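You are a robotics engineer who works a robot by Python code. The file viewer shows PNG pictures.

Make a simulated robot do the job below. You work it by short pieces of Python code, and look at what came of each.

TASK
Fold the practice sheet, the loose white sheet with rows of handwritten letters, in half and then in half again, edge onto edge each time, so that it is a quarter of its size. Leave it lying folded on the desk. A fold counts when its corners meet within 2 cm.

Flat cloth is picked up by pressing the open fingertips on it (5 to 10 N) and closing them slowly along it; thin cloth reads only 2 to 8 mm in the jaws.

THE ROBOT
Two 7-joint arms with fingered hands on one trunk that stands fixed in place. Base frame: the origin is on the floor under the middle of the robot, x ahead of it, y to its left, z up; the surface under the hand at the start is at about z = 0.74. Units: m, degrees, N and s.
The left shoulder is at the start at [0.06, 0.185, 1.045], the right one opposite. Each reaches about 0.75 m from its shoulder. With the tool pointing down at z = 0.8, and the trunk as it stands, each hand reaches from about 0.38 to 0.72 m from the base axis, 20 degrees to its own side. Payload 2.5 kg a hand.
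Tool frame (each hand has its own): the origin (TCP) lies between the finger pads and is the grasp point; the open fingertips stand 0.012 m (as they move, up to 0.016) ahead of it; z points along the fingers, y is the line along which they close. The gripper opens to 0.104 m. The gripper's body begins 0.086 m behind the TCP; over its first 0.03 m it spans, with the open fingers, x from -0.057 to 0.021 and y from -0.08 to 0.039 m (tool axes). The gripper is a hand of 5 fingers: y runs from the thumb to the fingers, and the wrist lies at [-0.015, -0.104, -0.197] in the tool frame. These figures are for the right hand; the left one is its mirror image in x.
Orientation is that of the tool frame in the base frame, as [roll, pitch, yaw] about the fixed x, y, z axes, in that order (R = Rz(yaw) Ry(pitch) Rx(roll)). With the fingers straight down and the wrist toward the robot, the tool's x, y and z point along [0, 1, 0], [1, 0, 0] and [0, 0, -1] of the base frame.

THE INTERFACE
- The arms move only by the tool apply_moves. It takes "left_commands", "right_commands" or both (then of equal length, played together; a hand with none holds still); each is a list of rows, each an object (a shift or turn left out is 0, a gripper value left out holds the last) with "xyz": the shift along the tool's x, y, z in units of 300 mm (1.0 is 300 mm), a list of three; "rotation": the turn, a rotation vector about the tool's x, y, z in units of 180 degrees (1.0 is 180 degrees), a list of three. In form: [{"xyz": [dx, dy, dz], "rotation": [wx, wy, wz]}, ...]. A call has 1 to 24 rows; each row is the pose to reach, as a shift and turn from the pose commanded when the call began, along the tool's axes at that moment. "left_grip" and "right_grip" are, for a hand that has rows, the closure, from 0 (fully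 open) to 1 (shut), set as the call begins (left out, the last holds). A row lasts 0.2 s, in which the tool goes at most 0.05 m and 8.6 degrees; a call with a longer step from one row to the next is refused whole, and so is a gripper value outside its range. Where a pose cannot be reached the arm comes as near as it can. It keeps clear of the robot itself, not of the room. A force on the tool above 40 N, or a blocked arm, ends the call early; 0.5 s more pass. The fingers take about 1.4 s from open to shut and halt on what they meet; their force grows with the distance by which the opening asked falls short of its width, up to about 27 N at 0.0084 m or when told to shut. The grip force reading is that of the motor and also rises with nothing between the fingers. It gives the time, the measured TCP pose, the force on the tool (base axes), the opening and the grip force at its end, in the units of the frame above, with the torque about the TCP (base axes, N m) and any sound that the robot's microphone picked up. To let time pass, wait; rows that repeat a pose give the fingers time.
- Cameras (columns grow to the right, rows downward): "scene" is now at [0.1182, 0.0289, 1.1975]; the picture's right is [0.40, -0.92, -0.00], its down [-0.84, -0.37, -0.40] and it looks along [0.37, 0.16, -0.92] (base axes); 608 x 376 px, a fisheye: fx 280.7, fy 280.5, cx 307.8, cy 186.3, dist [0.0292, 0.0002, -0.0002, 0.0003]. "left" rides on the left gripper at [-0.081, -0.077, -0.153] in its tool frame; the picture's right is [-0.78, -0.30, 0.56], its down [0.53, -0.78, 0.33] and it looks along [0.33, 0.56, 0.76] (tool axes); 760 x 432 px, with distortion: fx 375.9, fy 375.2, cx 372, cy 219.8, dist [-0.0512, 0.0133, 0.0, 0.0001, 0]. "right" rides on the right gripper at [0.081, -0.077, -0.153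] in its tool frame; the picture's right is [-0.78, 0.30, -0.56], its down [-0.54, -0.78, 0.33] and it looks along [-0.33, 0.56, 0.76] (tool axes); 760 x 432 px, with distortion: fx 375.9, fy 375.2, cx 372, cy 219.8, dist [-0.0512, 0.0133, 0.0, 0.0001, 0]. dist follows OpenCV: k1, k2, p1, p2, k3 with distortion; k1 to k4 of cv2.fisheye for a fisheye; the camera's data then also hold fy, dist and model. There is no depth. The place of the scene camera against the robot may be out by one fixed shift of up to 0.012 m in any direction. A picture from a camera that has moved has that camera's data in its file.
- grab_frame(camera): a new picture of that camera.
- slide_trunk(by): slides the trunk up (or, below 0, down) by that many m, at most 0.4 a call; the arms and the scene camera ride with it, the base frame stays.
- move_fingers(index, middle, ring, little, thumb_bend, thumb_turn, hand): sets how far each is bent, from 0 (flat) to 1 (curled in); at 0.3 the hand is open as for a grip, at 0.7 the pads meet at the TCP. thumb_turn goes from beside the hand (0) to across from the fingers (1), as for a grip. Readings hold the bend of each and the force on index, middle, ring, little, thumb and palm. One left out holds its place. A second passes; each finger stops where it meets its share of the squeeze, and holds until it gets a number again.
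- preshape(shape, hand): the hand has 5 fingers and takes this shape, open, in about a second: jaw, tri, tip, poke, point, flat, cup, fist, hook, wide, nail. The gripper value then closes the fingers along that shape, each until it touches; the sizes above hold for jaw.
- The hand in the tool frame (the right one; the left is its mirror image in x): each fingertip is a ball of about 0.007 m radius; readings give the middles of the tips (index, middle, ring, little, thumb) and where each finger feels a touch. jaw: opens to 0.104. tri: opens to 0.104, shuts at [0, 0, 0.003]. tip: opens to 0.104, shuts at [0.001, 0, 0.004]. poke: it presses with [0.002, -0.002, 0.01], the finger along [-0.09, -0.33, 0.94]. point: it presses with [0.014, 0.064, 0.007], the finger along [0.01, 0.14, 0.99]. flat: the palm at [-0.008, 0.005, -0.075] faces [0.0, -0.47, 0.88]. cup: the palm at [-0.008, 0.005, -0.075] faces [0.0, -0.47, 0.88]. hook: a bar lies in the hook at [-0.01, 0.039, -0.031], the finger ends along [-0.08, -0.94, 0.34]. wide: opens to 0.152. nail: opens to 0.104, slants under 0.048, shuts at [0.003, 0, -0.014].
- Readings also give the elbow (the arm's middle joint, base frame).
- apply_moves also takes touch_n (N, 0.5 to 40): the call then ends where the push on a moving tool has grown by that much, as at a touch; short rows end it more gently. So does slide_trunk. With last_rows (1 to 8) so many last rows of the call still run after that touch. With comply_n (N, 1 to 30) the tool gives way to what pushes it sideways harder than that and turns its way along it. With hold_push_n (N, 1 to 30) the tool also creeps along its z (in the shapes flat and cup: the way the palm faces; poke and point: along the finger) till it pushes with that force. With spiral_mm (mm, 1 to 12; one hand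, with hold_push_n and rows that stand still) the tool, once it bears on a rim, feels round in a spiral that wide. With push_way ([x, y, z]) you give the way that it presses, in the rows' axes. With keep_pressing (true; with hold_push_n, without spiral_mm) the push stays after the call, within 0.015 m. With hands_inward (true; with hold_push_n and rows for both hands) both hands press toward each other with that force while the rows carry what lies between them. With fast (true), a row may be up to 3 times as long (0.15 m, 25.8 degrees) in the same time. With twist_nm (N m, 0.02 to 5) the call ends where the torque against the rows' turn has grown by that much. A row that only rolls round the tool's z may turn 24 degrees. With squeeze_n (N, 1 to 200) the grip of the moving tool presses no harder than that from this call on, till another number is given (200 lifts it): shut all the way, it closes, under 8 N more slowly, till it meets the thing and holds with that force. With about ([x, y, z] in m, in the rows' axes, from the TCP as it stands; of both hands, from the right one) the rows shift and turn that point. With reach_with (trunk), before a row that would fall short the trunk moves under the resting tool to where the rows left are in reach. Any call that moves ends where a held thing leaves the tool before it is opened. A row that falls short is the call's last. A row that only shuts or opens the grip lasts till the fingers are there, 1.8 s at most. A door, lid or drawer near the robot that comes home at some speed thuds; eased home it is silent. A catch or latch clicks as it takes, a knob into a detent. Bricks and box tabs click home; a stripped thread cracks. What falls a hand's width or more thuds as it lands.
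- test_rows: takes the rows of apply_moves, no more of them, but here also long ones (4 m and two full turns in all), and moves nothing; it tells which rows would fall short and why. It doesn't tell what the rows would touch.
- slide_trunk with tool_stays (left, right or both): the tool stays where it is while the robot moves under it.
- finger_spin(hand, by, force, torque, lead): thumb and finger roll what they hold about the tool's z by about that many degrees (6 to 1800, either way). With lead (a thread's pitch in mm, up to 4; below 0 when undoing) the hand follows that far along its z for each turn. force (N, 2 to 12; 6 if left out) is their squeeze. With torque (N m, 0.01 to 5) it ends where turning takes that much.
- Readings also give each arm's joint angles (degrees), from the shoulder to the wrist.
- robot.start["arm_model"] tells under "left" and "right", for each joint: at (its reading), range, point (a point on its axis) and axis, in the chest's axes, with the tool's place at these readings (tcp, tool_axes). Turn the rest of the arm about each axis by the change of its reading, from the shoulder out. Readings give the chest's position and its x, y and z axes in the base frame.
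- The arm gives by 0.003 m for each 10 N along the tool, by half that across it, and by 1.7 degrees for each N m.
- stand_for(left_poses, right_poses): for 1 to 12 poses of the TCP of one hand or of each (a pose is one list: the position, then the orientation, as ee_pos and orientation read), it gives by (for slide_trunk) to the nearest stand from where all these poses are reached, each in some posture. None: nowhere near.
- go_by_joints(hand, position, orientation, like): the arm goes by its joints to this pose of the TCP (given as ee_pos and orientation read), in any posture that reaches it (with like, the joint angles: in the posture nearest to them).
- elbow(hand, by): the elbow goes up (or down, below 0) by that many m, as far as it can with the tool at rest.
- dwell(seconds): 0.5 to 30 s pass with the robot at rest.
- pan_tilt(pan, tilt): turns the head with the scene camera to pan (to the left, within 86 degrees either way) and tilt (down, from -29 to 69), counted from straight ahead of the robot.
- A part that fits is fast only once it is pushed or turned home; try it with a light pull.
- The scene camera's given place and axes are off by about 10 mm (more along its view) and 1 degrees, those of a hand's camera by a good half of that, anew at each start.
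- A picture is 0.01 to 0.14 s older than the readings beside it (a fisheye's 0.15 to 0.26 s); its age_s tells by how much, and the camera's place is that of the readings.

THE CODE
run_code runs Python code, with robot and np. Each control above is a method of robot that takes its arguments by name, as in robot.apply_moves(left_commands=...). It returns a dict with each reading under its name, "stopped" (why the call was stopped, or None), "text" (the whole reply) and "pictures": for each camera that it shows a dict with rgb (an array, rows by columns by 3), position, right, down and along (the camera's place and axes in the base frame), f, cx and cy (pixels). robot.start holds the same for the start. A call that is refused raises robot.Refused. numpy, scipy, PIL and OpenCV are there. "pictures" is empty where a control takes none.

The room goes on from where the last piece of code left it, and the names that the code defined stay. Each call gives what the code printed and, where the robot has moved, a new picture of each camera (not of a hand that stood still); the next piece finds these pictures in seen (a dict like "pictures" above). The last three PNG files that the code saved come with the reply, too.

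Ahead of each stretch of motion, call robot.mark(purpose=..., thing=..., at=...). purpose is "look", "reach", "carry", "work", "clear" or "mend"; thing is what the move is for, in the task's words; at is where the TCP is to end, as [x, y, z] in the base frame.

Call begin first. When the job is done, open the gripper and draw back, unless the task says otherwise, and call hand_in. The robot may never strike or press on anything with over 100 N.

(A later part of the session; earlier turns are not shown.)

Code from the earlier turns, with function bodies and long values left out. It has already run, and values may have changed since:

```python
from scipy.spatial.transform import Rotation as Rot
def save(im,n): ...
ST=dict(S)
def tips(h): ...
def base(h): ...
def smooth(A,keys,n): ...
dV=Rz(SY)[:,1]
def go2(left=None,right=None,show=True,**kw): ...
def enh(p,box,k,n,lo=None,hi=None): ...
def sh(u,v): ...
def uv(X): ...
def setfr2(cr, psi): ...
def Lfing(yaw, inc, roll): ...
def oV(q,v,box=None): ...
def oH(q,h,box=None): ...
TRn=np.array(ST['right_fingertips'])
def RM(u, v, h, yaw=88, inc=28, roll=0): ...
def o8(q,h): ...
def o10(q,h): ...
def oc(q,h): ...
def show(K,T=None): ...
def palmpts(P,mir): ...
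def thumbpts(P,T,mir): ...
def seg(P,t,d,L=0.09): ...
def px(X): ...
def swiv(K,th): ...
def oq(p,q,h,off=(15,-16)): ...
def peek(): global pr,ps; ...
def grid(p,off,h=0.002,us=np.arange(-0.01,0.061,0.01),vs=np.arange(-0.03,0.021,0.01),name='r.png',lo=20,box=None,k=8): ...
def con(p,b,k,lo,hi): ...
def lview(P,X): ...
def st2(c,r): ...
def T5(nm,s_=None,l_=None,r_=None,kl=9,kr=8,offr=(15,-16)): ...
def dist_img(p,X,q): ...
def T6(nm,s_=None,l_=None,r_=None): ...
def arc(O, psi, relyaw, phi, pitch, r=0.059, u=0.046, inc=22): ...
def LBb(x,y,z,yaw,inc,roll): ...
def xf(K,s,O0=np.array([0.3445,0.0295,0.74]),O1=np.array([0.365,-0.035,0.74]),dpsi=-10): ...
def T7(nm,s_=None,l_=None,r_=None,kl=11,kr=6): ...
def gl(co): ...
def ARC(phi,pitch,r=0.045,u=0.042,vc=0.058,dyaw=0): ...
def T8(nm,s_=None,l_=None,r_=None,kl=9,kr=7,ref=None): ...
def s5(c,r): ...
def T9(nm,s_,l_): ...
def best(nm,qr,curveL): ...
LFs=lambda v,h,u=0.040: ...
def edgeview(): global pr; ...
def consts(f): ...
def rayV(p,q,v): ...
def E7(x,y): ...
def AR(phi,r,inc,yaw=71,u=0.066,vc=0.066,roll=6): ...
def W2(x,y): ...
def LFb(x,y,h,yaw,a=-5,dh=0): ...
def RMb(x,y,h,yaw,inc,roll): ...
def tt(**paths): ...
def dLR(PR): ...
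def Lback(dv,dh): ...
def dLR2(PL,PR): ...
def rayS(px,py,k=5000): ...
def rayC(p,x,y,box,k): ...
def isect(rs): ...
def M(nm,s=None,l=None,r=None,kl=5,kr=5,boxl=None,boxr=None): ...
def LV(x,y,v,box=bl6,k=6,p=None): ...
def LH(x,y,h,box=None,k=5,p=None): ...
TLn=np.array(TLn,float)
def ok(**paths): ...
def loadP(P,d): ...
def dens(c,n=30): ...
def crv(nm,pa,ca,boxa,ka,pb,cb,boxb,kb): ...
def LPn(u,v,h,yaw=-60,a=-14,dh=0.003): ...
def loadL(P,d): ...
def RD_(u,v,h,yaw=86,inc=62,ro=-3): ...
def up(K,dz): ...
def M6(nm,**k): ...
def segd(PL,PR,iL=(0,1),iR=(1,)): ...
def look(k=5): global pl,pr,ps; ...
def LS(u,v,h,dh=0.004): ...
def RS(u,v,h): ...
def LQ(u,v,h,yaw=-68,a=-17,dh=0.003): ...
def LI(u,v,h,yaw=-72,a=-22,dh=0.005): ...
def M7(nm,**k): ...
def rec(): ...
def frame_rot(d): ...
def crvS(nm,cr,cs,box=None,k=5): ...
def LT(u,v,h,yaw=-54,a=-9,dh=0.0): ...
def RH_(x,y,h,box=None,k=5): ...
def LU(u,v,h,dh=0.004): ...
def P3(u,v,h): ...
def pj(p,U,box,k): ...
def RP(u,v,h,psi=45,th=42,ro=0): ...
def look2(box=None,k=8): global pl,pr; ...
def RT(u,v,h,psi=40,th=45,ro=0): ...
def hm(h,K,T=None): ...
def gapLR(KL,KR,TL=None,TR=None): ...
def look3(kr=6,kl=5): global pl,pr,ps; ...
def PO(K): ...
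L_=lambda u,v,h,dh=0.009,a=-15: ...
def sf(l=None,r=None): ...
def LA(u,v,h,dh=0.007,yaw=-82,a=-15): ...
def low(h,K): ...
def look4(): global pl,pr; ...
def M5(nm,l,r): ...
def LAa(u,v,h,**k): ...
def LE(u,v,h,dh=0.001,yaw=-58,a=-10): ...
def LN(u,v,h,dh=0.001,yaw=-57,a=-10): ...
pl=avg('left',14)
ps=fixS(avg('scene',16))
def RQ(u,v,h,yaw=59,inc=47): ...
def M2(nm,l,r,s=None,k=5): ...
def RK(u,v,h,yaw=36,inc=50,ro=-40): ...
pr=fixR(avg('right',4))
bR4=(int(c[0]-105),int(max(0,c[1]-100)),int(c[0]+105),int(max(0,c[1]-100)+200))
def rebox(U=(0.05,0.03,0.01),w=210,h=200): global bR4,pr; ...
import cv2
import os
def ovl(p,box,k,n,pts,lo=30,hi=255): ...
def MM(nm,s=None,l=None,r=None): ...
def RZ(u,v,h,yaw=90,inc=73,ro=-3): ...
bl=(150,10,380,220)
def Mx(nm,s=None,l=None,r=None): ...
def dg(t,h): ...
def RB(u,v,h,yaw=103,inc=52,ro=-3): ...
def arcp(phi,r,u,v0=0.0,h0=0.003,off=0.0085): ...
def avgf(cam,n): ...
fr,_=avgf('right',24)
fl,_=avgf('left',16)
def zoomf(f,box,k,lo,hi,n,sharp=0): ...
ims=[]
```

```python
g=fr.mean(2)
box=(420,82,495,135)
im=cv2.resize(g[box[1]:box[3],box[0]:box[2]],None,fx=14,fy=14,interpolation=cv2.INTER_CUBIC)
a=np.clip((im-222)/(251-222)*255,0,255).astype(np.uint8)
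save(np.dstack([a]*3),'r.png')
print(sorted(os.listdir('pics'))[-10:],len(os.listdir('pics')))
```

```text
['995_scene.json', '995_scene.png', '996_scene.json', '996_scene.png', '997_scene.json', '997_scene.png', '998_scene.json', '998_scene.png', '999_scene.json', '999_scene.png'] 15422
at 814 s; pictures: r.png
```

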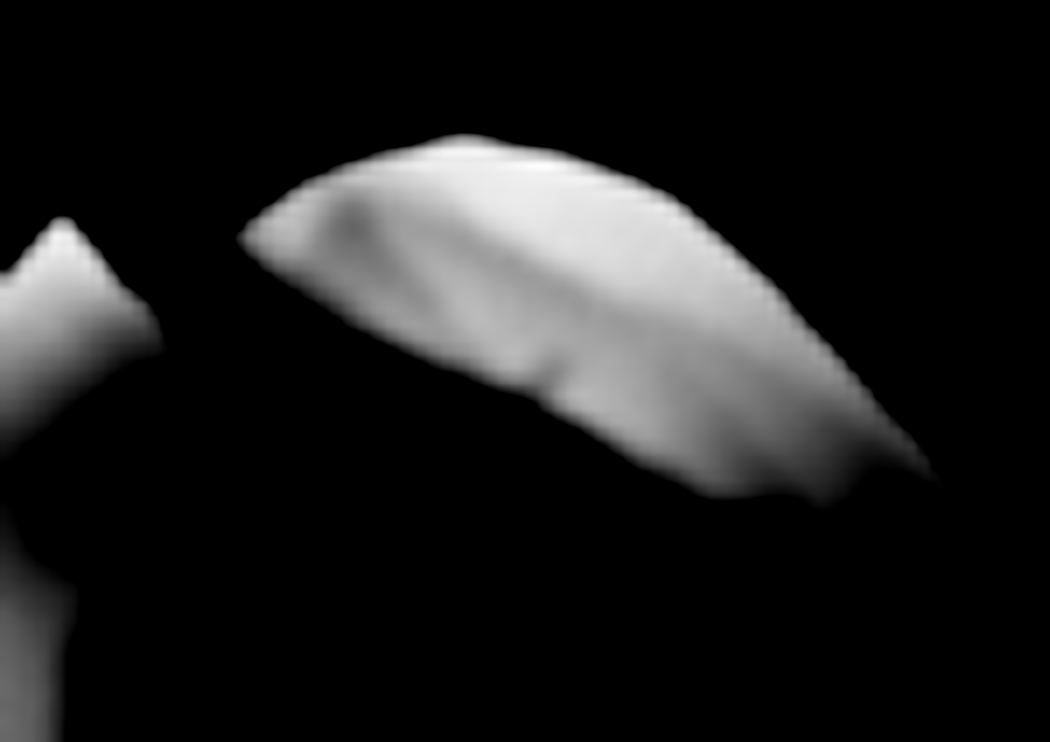

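```python
keys=[RB(0.033,-0.016,0.056),RD_(0.035,-0.026,0.068,100,57,-3),RD_(0.038,-0.022,0.090,96,64,-3),RD_(0.042,-0.002,0.090,92,70,-3),RZ(0.046,0.002,0.068),RZ(0.048,-0.004,0.052)]
pR=smooth(base('right'),keys,16)
ok(right=pR)
print(min(gapLR(base('left'),b) for b in pR))
for k in pR[1::2]: show(k,[TRn[1]])
robot.mark(purpose='mend',thing='practice sheet',at=list(map(float,pR[-1][0])))
r=go2(right=pR)
rebox((0.04,-0.01,0.03),230,220)
look3(kr=5)
```

```text
(np.float64(0.0202), [0.061, 0.013, 0.02], [0.048, -0.004, 0.052])
[[0.033, -0.0155, 0.0559]]
[[0.0342, -0.0246, 0.0622]]
[[0.0357, -0.0266, 0.0734]]
[[0.0375, -0.0244, 0.0862]]
[[0.0392, -0.0137, 0.096]]
[[0.0423, -0.0014, 0.0889]]
[[0.0462, 0.0018, 0.0665]]
[[0.048, -0.004, 0.052]]
stopped: None t 817.9 chest [0.0044, 0.0006, 1.0524]
right [0.449, -0.0322, 0.8351] [-145.7, 0.8, -177.3] F [0.5, 1.1, 0.1] w 0.0987 g 0.1 ff [0.0, 0.0, 0.0, 0.1, 0.1, 0.1] q [81.5, 12.3, -75.6, 77.9, -100.6, 97.5, 150.7]
(305, 45, 535, 265)
R [[0.048, -0.0048, 0.0512]] L [[0.0177, 0.011, 0.0073], [0.0424, 0.0058, 0.0075]]
at 818 s; pictures: scene, right, r.png, s.png, l.png
```

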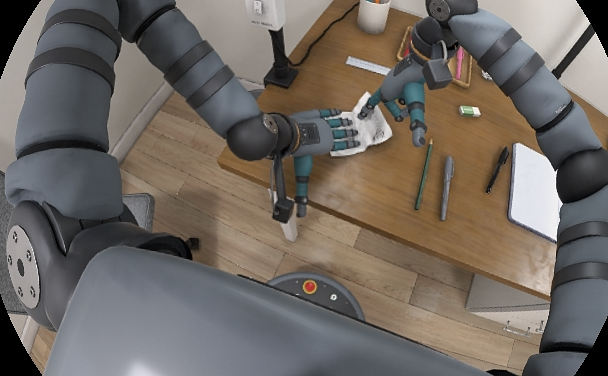

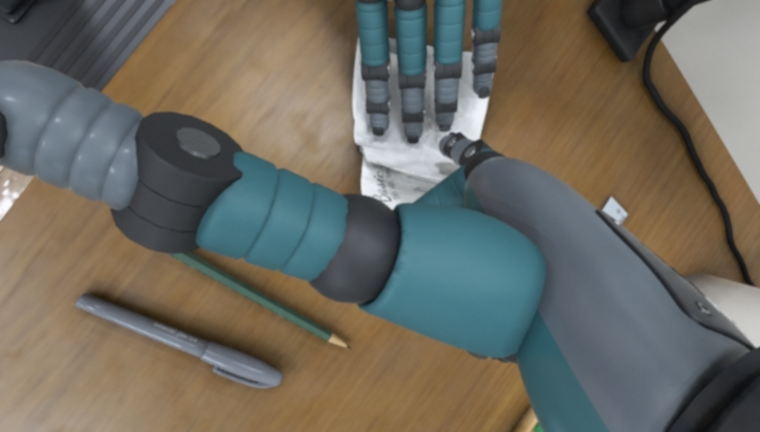

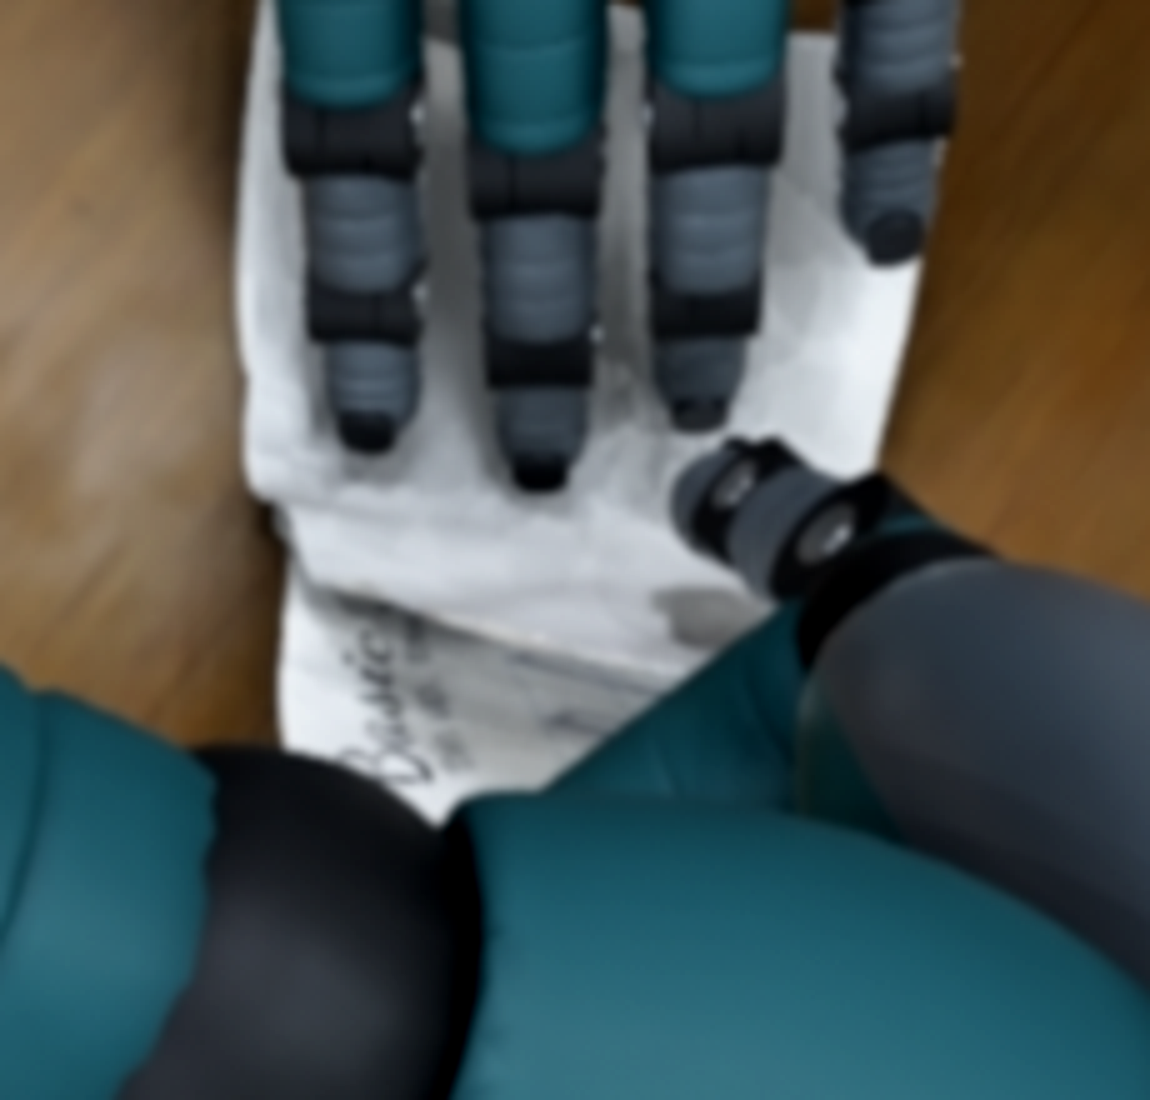

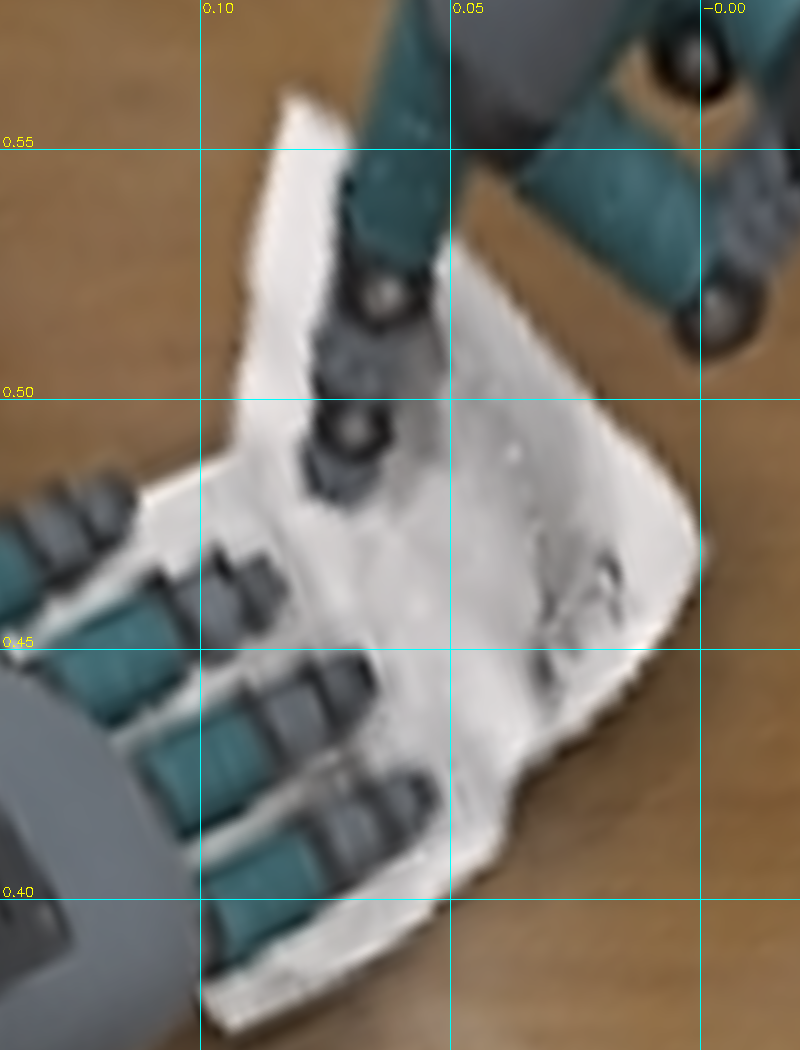

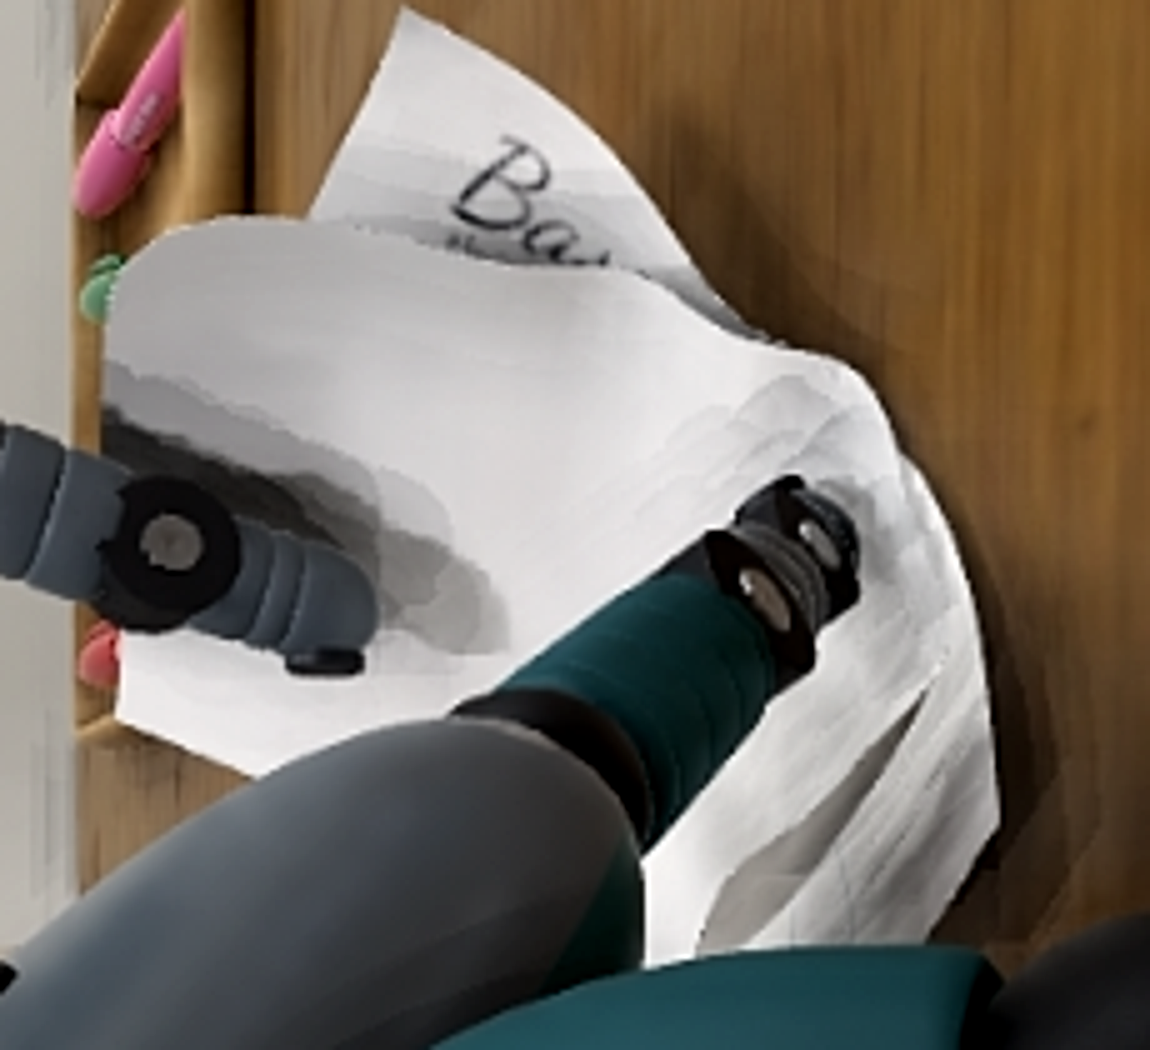

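```python
keys=[RZ(0.048,-0.018,0.044),RZ(0.047,-0.033,0.031),RZ(0.046,-0.042,0.017),RZ(0.045,-0.045,0.008),RZ(0.044,-0.046,0.0056)]
pR=smooth(base('right'),keys,12)
ok(right=pR)
robot.mark(purpose='work',thing='practice sheet',at=list(map(float,pR[-1][0])))
r=go2(right=pR)
rebox((0.03,-0.04,0.01),230,220)
look3(kr=5)
```

```text
stopped: None t 820.9 chest [0.0041, 0.0003, 1.0525]
right [0.4706, -0.0664, 0.7911] [-145.9, 0.9, -177.1] F [0.4, 0.4, 2.6] w 0.0987 g 0.2 ff [0.0, 0.0, 0.1, 0.1, 0.0, 0.1] q [77.2, 16.3, -77.5, 73.9, -103.4, 91.7, 142.8]
(315, 27, 545, 247)
R [[0.0429, -0.0431, 0.008]] L [[0.0175, 0.0109, 0.0074], [0.0423, 0.0058, 0.0076]]
at 821 s; pictures: scene, right, r.png, s.png, l.png
```

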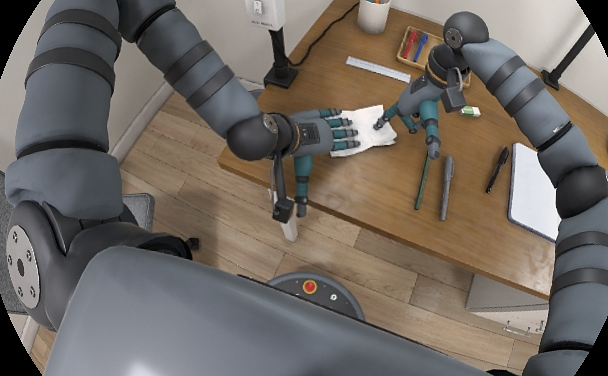

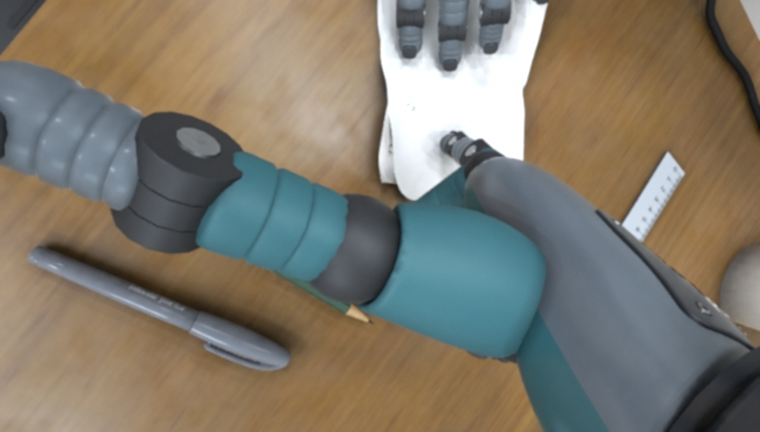

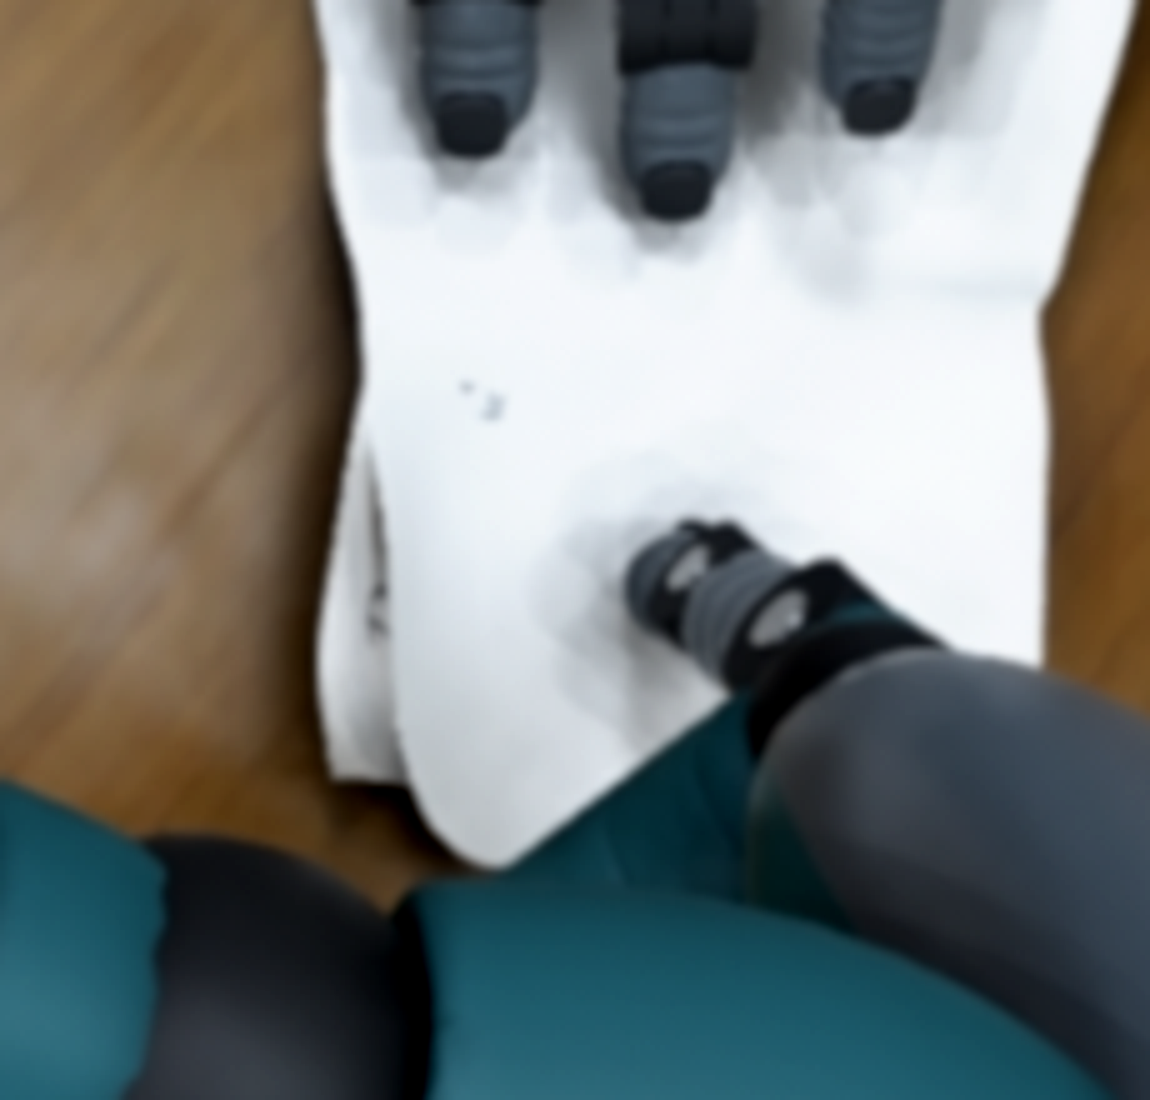

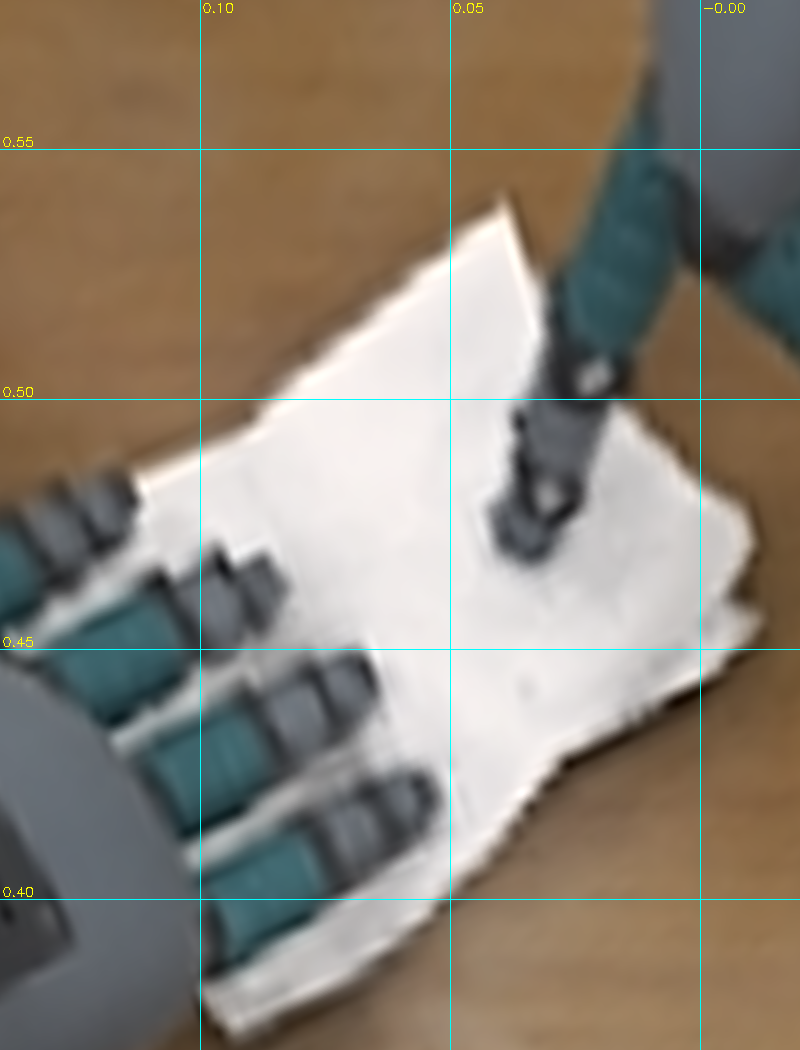

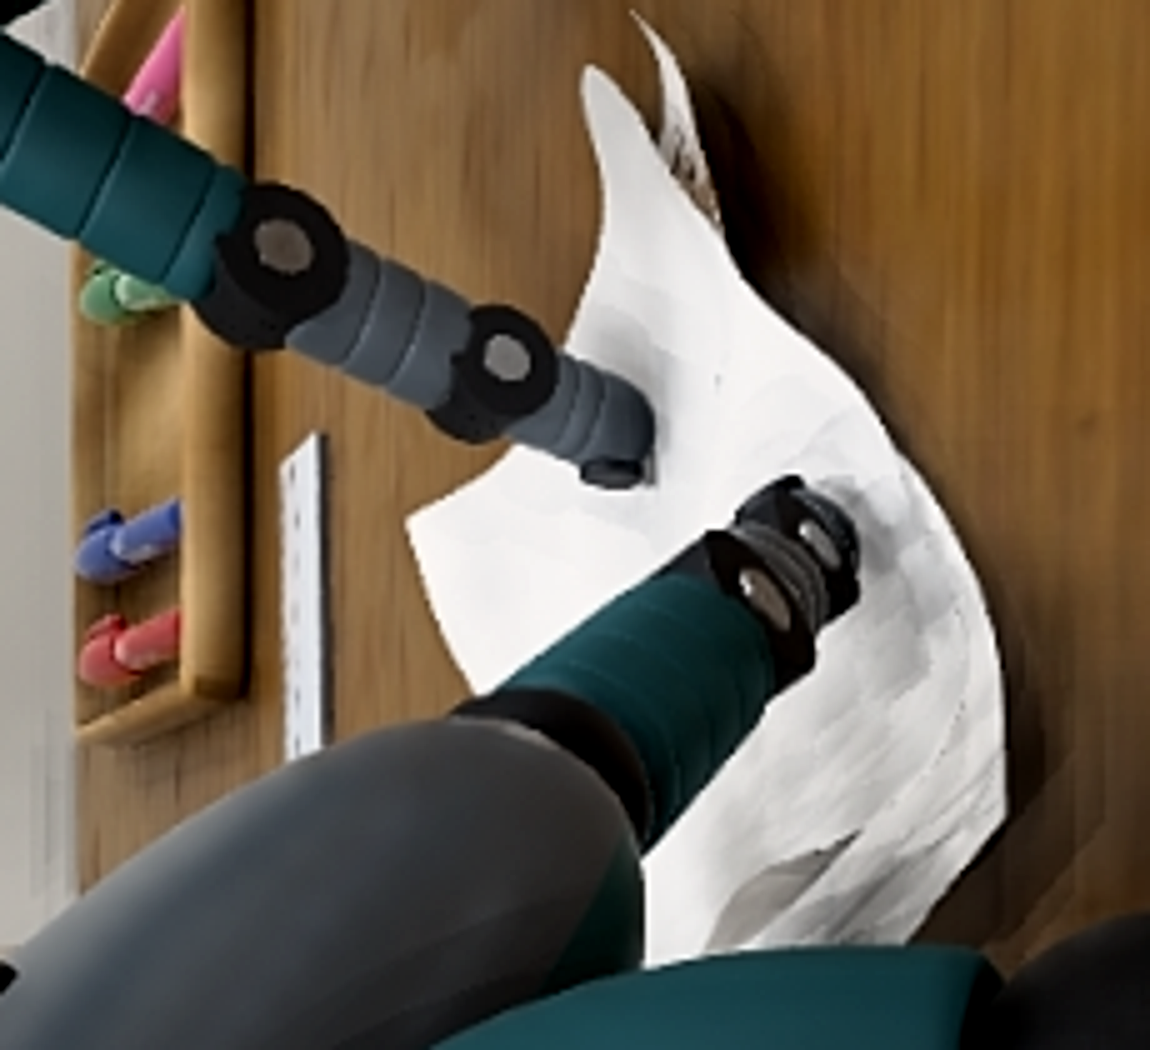

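```python
Mx('LL',l=(632,8),r=(333,780)); Mx('UL',l=(590,66),r=(475,858)); Mx('CL',s=(503,195),l=(408,520))
pR=smooth(base('right'),[RZ(0.028,-0.050,0.0060)],10)
ok(right=pR)
r=go2(right=pR)
prev=(pr,pl,ps,bR4)
rebox((0.03,-0.04,0.01),230,220)
look3(kr=5)
```

```text
LL [-0.0034, -0.0664, 0.0155] [0.0004, 0.0004]
UL [0.0124, -0.0767, 0.0149] [0.0026, 0.0026]
CL [0.0846, -0.0711, 0.0217] [0.0001, 0.0001]
stopped: None t 823.1 chest [0.0042, 0.0004, 1.0525]
right [0.4627, -0.0797, 0.7896] [-146.1, 1.0, -177.3] F [1.2, 0.9, 2.1] w 0.0987 g 0.2 ff [0.0, 0.0, 0.1, 0.0, 0.0, 0.0] q [76.4, 20.0, -77.3, 79.0, -103.2, 92.0, 144.3]
(340, 20, 570, 240)
R [[0.0304, -0.0482, 0.0071]] L [[0.0174, 0.011, 0.0074], [0.0422, 0.0059, 0.0076]]
at 823 s; pictures: scene, right, r.png, s.png, l.png
```

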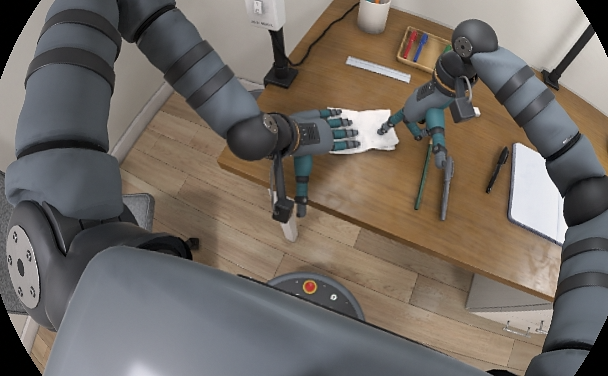

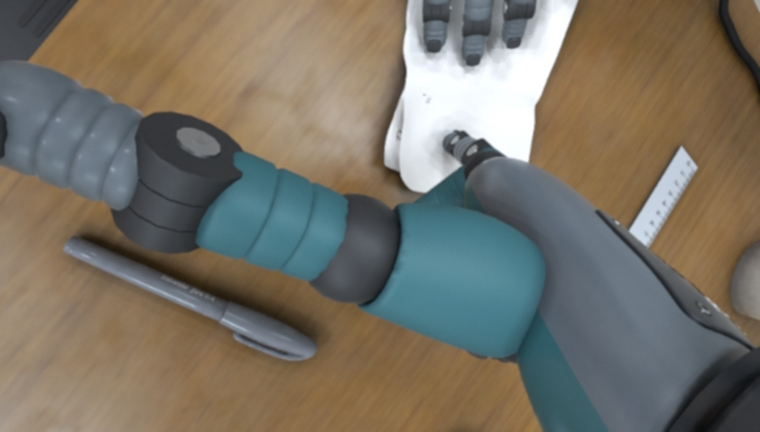

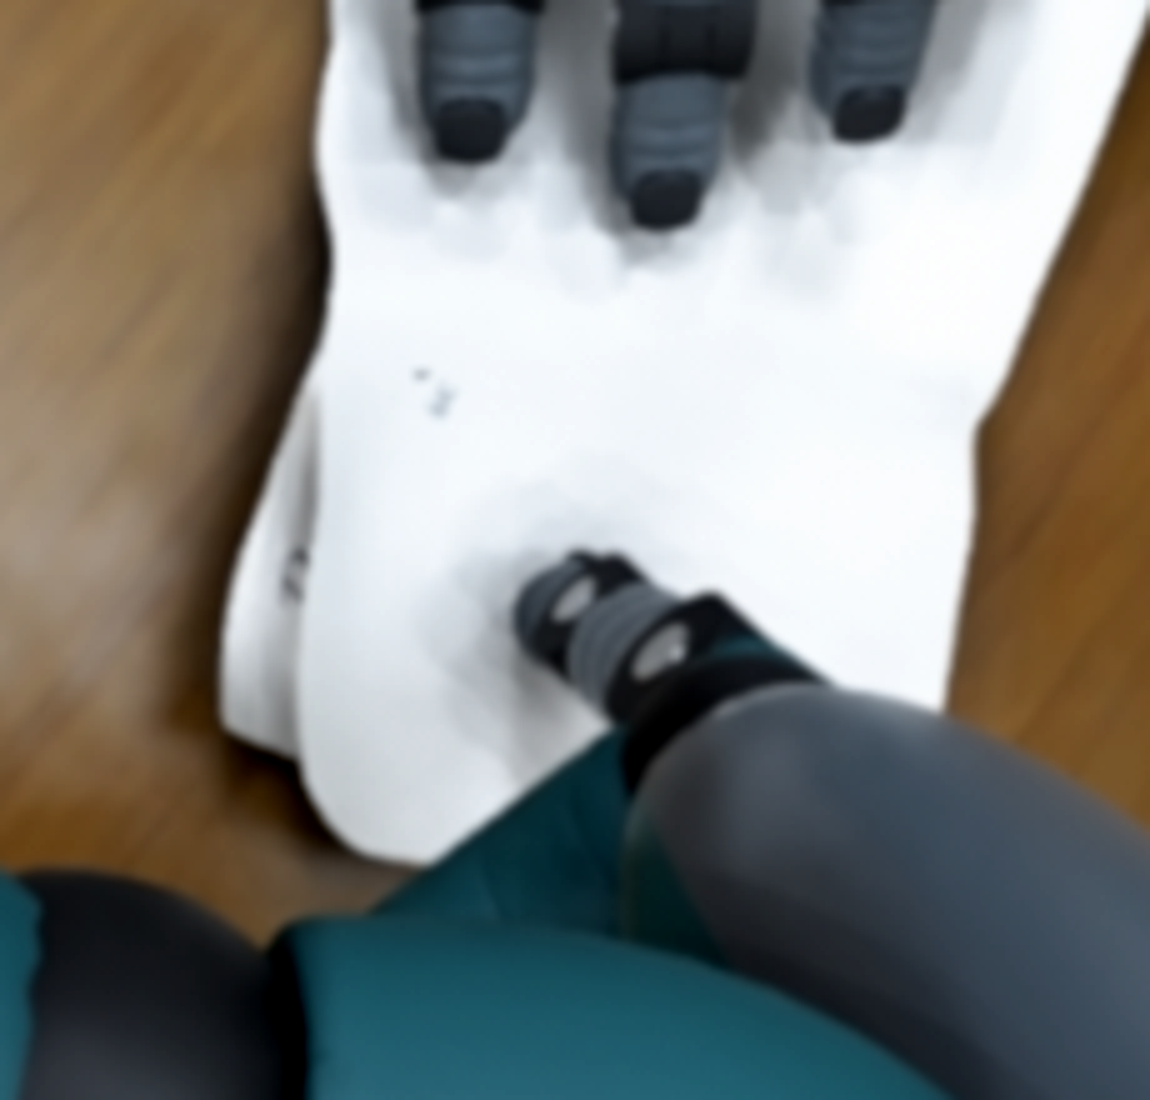

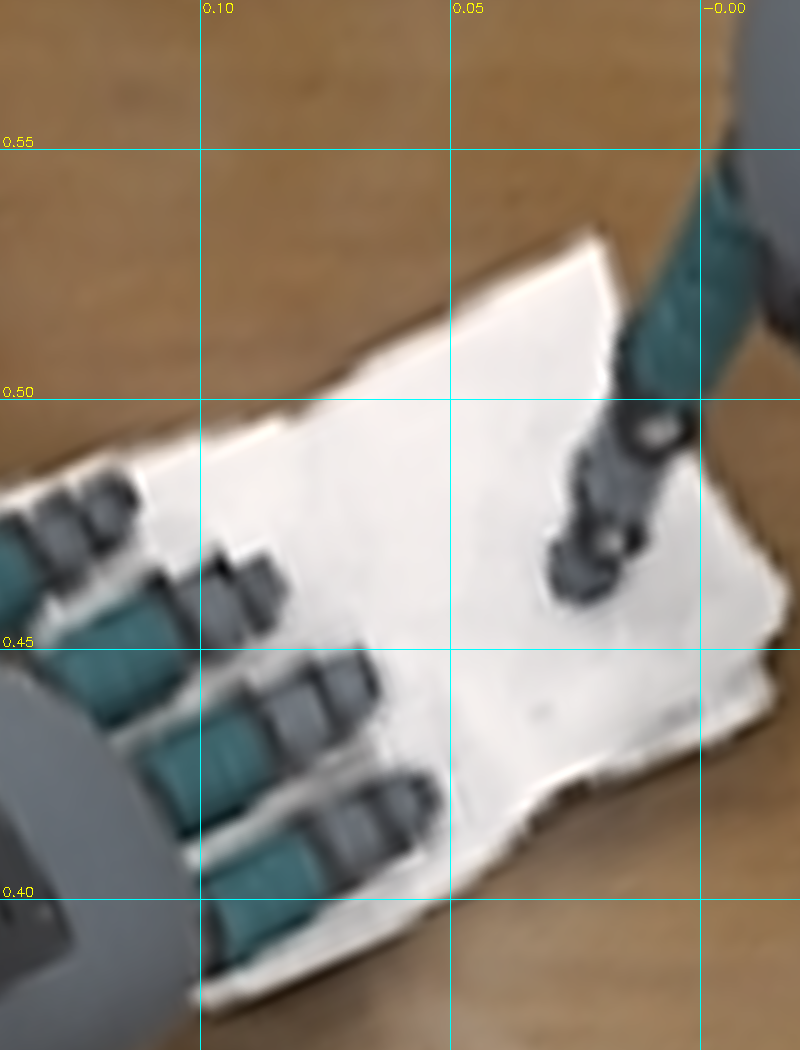

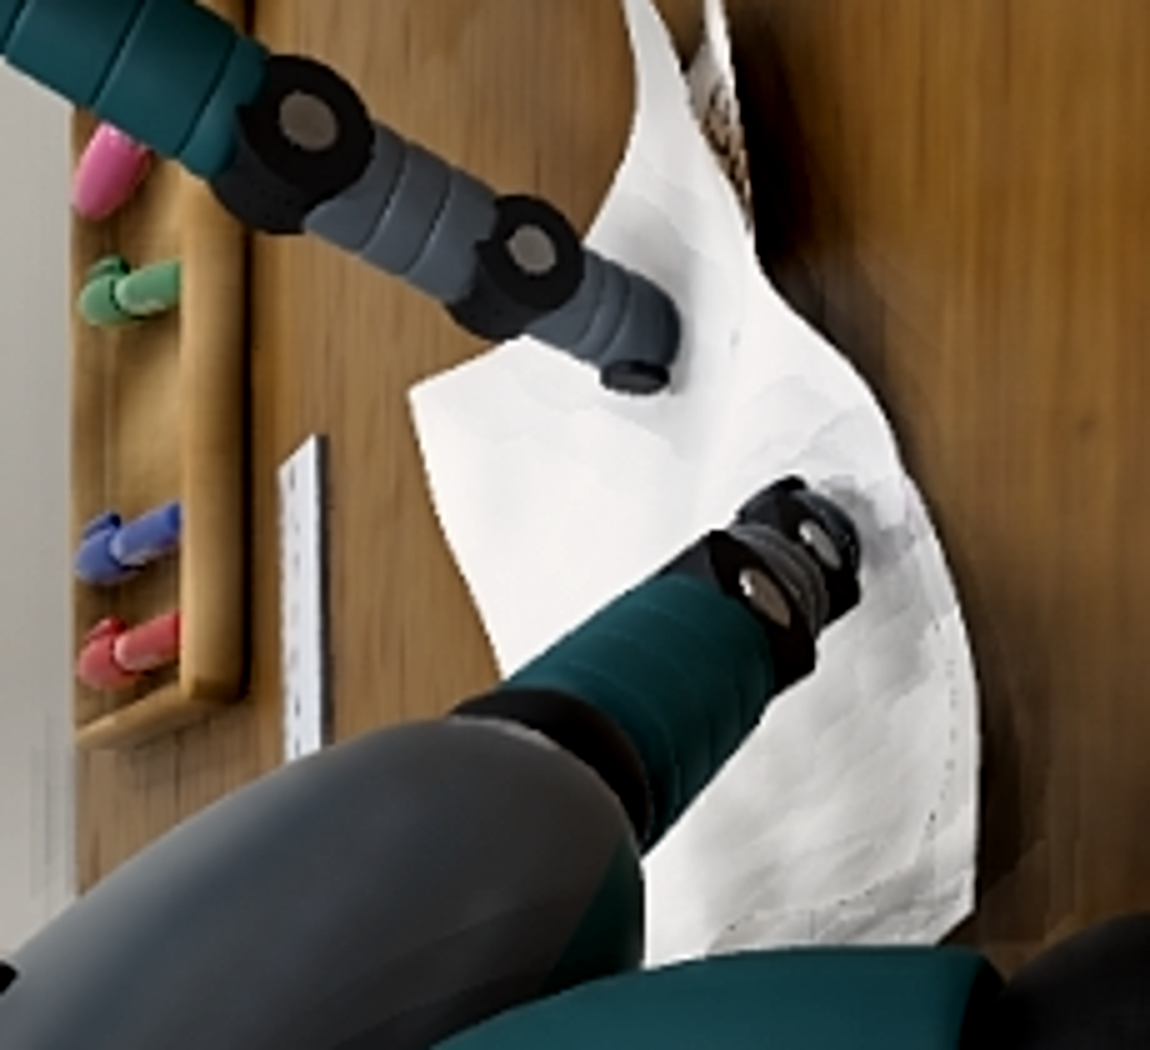

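```python
Mx('CL',s=(597,232),l=(410,390)); Mx('O',s=(300,412),r=(978,425)); Mx('LL',s=(778,700),r=(225,725)); Mx('UL',s=(790,590),r=(345,848)); Mx('LR',s=(200,1005),l=(973,910))
for nm,q in dict(LL=(225,725),UL=(345,848),O=(978,425),n1=(318,140),n2=(335,260),n3=(320,350),n4=(232,580),far=(945,710),far2=(1140,20)).items():
    o,d=rayC(pr,*q,bR4,5); print(nm,[ (np.ravel(uv(o+d*(0.74+h-o[2])/d[2]))*1000).round().tolist() for h in (0.004,0.010,0.016)])
print(ST['left_wrist_force'],ST['left_fingertips'][:2],ST['left_joint angles'])
```

```text
CL [0.0662, -0.0791, 0.0241] [0.0002, 0.0002]
O [0.0904, -0.0219, 0.0071] [0.0024, 0.0024]
LL [-0.0134, -0.0609, 0.0012] [0.0009, 0.0009]
UL [0.0019, -0.0763, 0.0025] [0.0011, 0.0011]
LR [0.0064, 0.0715, 0.0131] [0.0008, 0.0008]
LL [[-14.0, -61.0, 4.0], [-16.0, -61.0, 10.0], [-18.0, -60.0, 16.0]]
UL [[2.0, -76.0, 4.0], [-0.0, -76.0, 10.0], [-3.0, -75.0, 16.0]]
O [[96.0, -22.0, 4.0], [91.0, -23.0, 10.0], [85.0, -24.0, 16.0]]
n1 [[-2.0, 7.0, 4.0], [-4.0, 5.0, 10.0], [-7.0, 3.0, 16.0]]
n2 [[1.0, -6.0, 4.0], [-2.0, -8.0, 10.0], [-5.0, -9.0, 16.0]]
n3 [[-1.0, -17.0, 4.0], [-4.0, -18.0, 10.0], [-7.0, -19.0, 16.0]]
n4 [[-13.0, -44.0, 4.0], [-15.0, -44.0, 10.0], [-17.0, -44.0, 16.0]]
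far [[93.0, -60.0, 4.0], [88.0, -60.0, 10.0], [83.0, -60.0, 16.0]]
far2 [[120.0, 33.0, 4.0], [114.0, 30.0, 10.0], [108.0, 28.0, 16.0]]
[0.5, 0.0, 3.0] [[-0.0112, 0.1, -0.0291], [0.0113, 0.1062, -0.0194]] [-66.3, 145.2, 26.8, 136.6, 14.6, -53.7, 78.2]
at 823 s; pictures: none, as the robot has not moved
```

```python
BL=base('left')
org3=sh(-0.002,0.004).copy(); setfr2(org3.tolist(),29.4)
print('L',(uv(tips('left')[:2])*1000).round().tolist(),'R',(uv(tips('right')[1])*1000).round().tolist())
show(BL,TLn[:2])
# roll a little about the index tip so that the middle tip bears more
it=BL[0]+BL[1]@TLn[0]; ax=np.r_[dV,0]
Rr=Rot.from_rotvec(ax*np.radians(2.5)).as_matrix()
PL2=(it+Rr@(BL[0]-it),Rr@BL[1]); PL2=loadL(PL2,0.0008); show(PL2,TLn[:2])
U0=np.ravel(uv(tips('right')[1]))
keys=[RZ(U0[0]-0.001,U0[1]-0.001,0.0095),RZ(0.020,-0.048,0.0105),RZ(0.005,-0.049,0.010),RZ(0.002,-0.049,0.008)]
pR=[keys[0]]+smooth(keys[0],keys[1:],9)
pL=[PL2]*len(pR)
ok(left=pL,right=pR)
robot.mark(purpose='mend',thing='practice sheet',at=list(map(float,pR[-1][0])))
r=go2(left=pL,right=pR)
rebox((0.03,-0.04,0.01),230,220)
XR=(0.35,0.56);YR=(-0.04,0.14)
look3(kr=5)
print(ST['left_fingertips'][:2])
```

```text
L [[18.0, 10.0, 7.0], [43.0, 10.0, 8.0]] R [[41.0, -46.0, 7.0]]
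[[0.0186, 0.0129, 0.0038], [0.0444, 0.0112, 0.0048]]
[[0.0187, 0.0133, 0.0031], [0.0445, 0.0116, 0.003]]
stopped: None t 825.6 chest [0.0039, 0.0002, 1.0525]
left [0.3704, 0.1508, 0.7376] [-172.4, -22.9, 38.7] F [-0.9, -0.6, 4.2] w 0.1689 g 0.0 ff [0.0, 0.1, 0.0, 0.0, 0.0, 0.1] q [-64.8, 144.2, 26.3, 135.5, 16.3, -49.3, 77.3]
right [0.4314, -0.0997, 0.7908] [-145.9, 0.9, -177.1] F [0.3, 0.4, 1.0] w 0.0987 g 0.0 ff [0.1, 0.0, 0.0, 0.0, 0.0, 0.1] q [75.0, 27.0, -76.9, 91.7, -102.8, 93.3, 149.5]
(376, 30, 606, 250)
R [[0.0032, -0.0495, 0.0072]] L [[0.0185, 0.0104, 0.0076], [0.0443, 0.0087, 0.0076]]
[[-0.0112, 0.1, -0.0291], [0.012, 0.1071, -0.0201]]
at 826 s; pictures: scene, right, r.png, s.png, l.png
```

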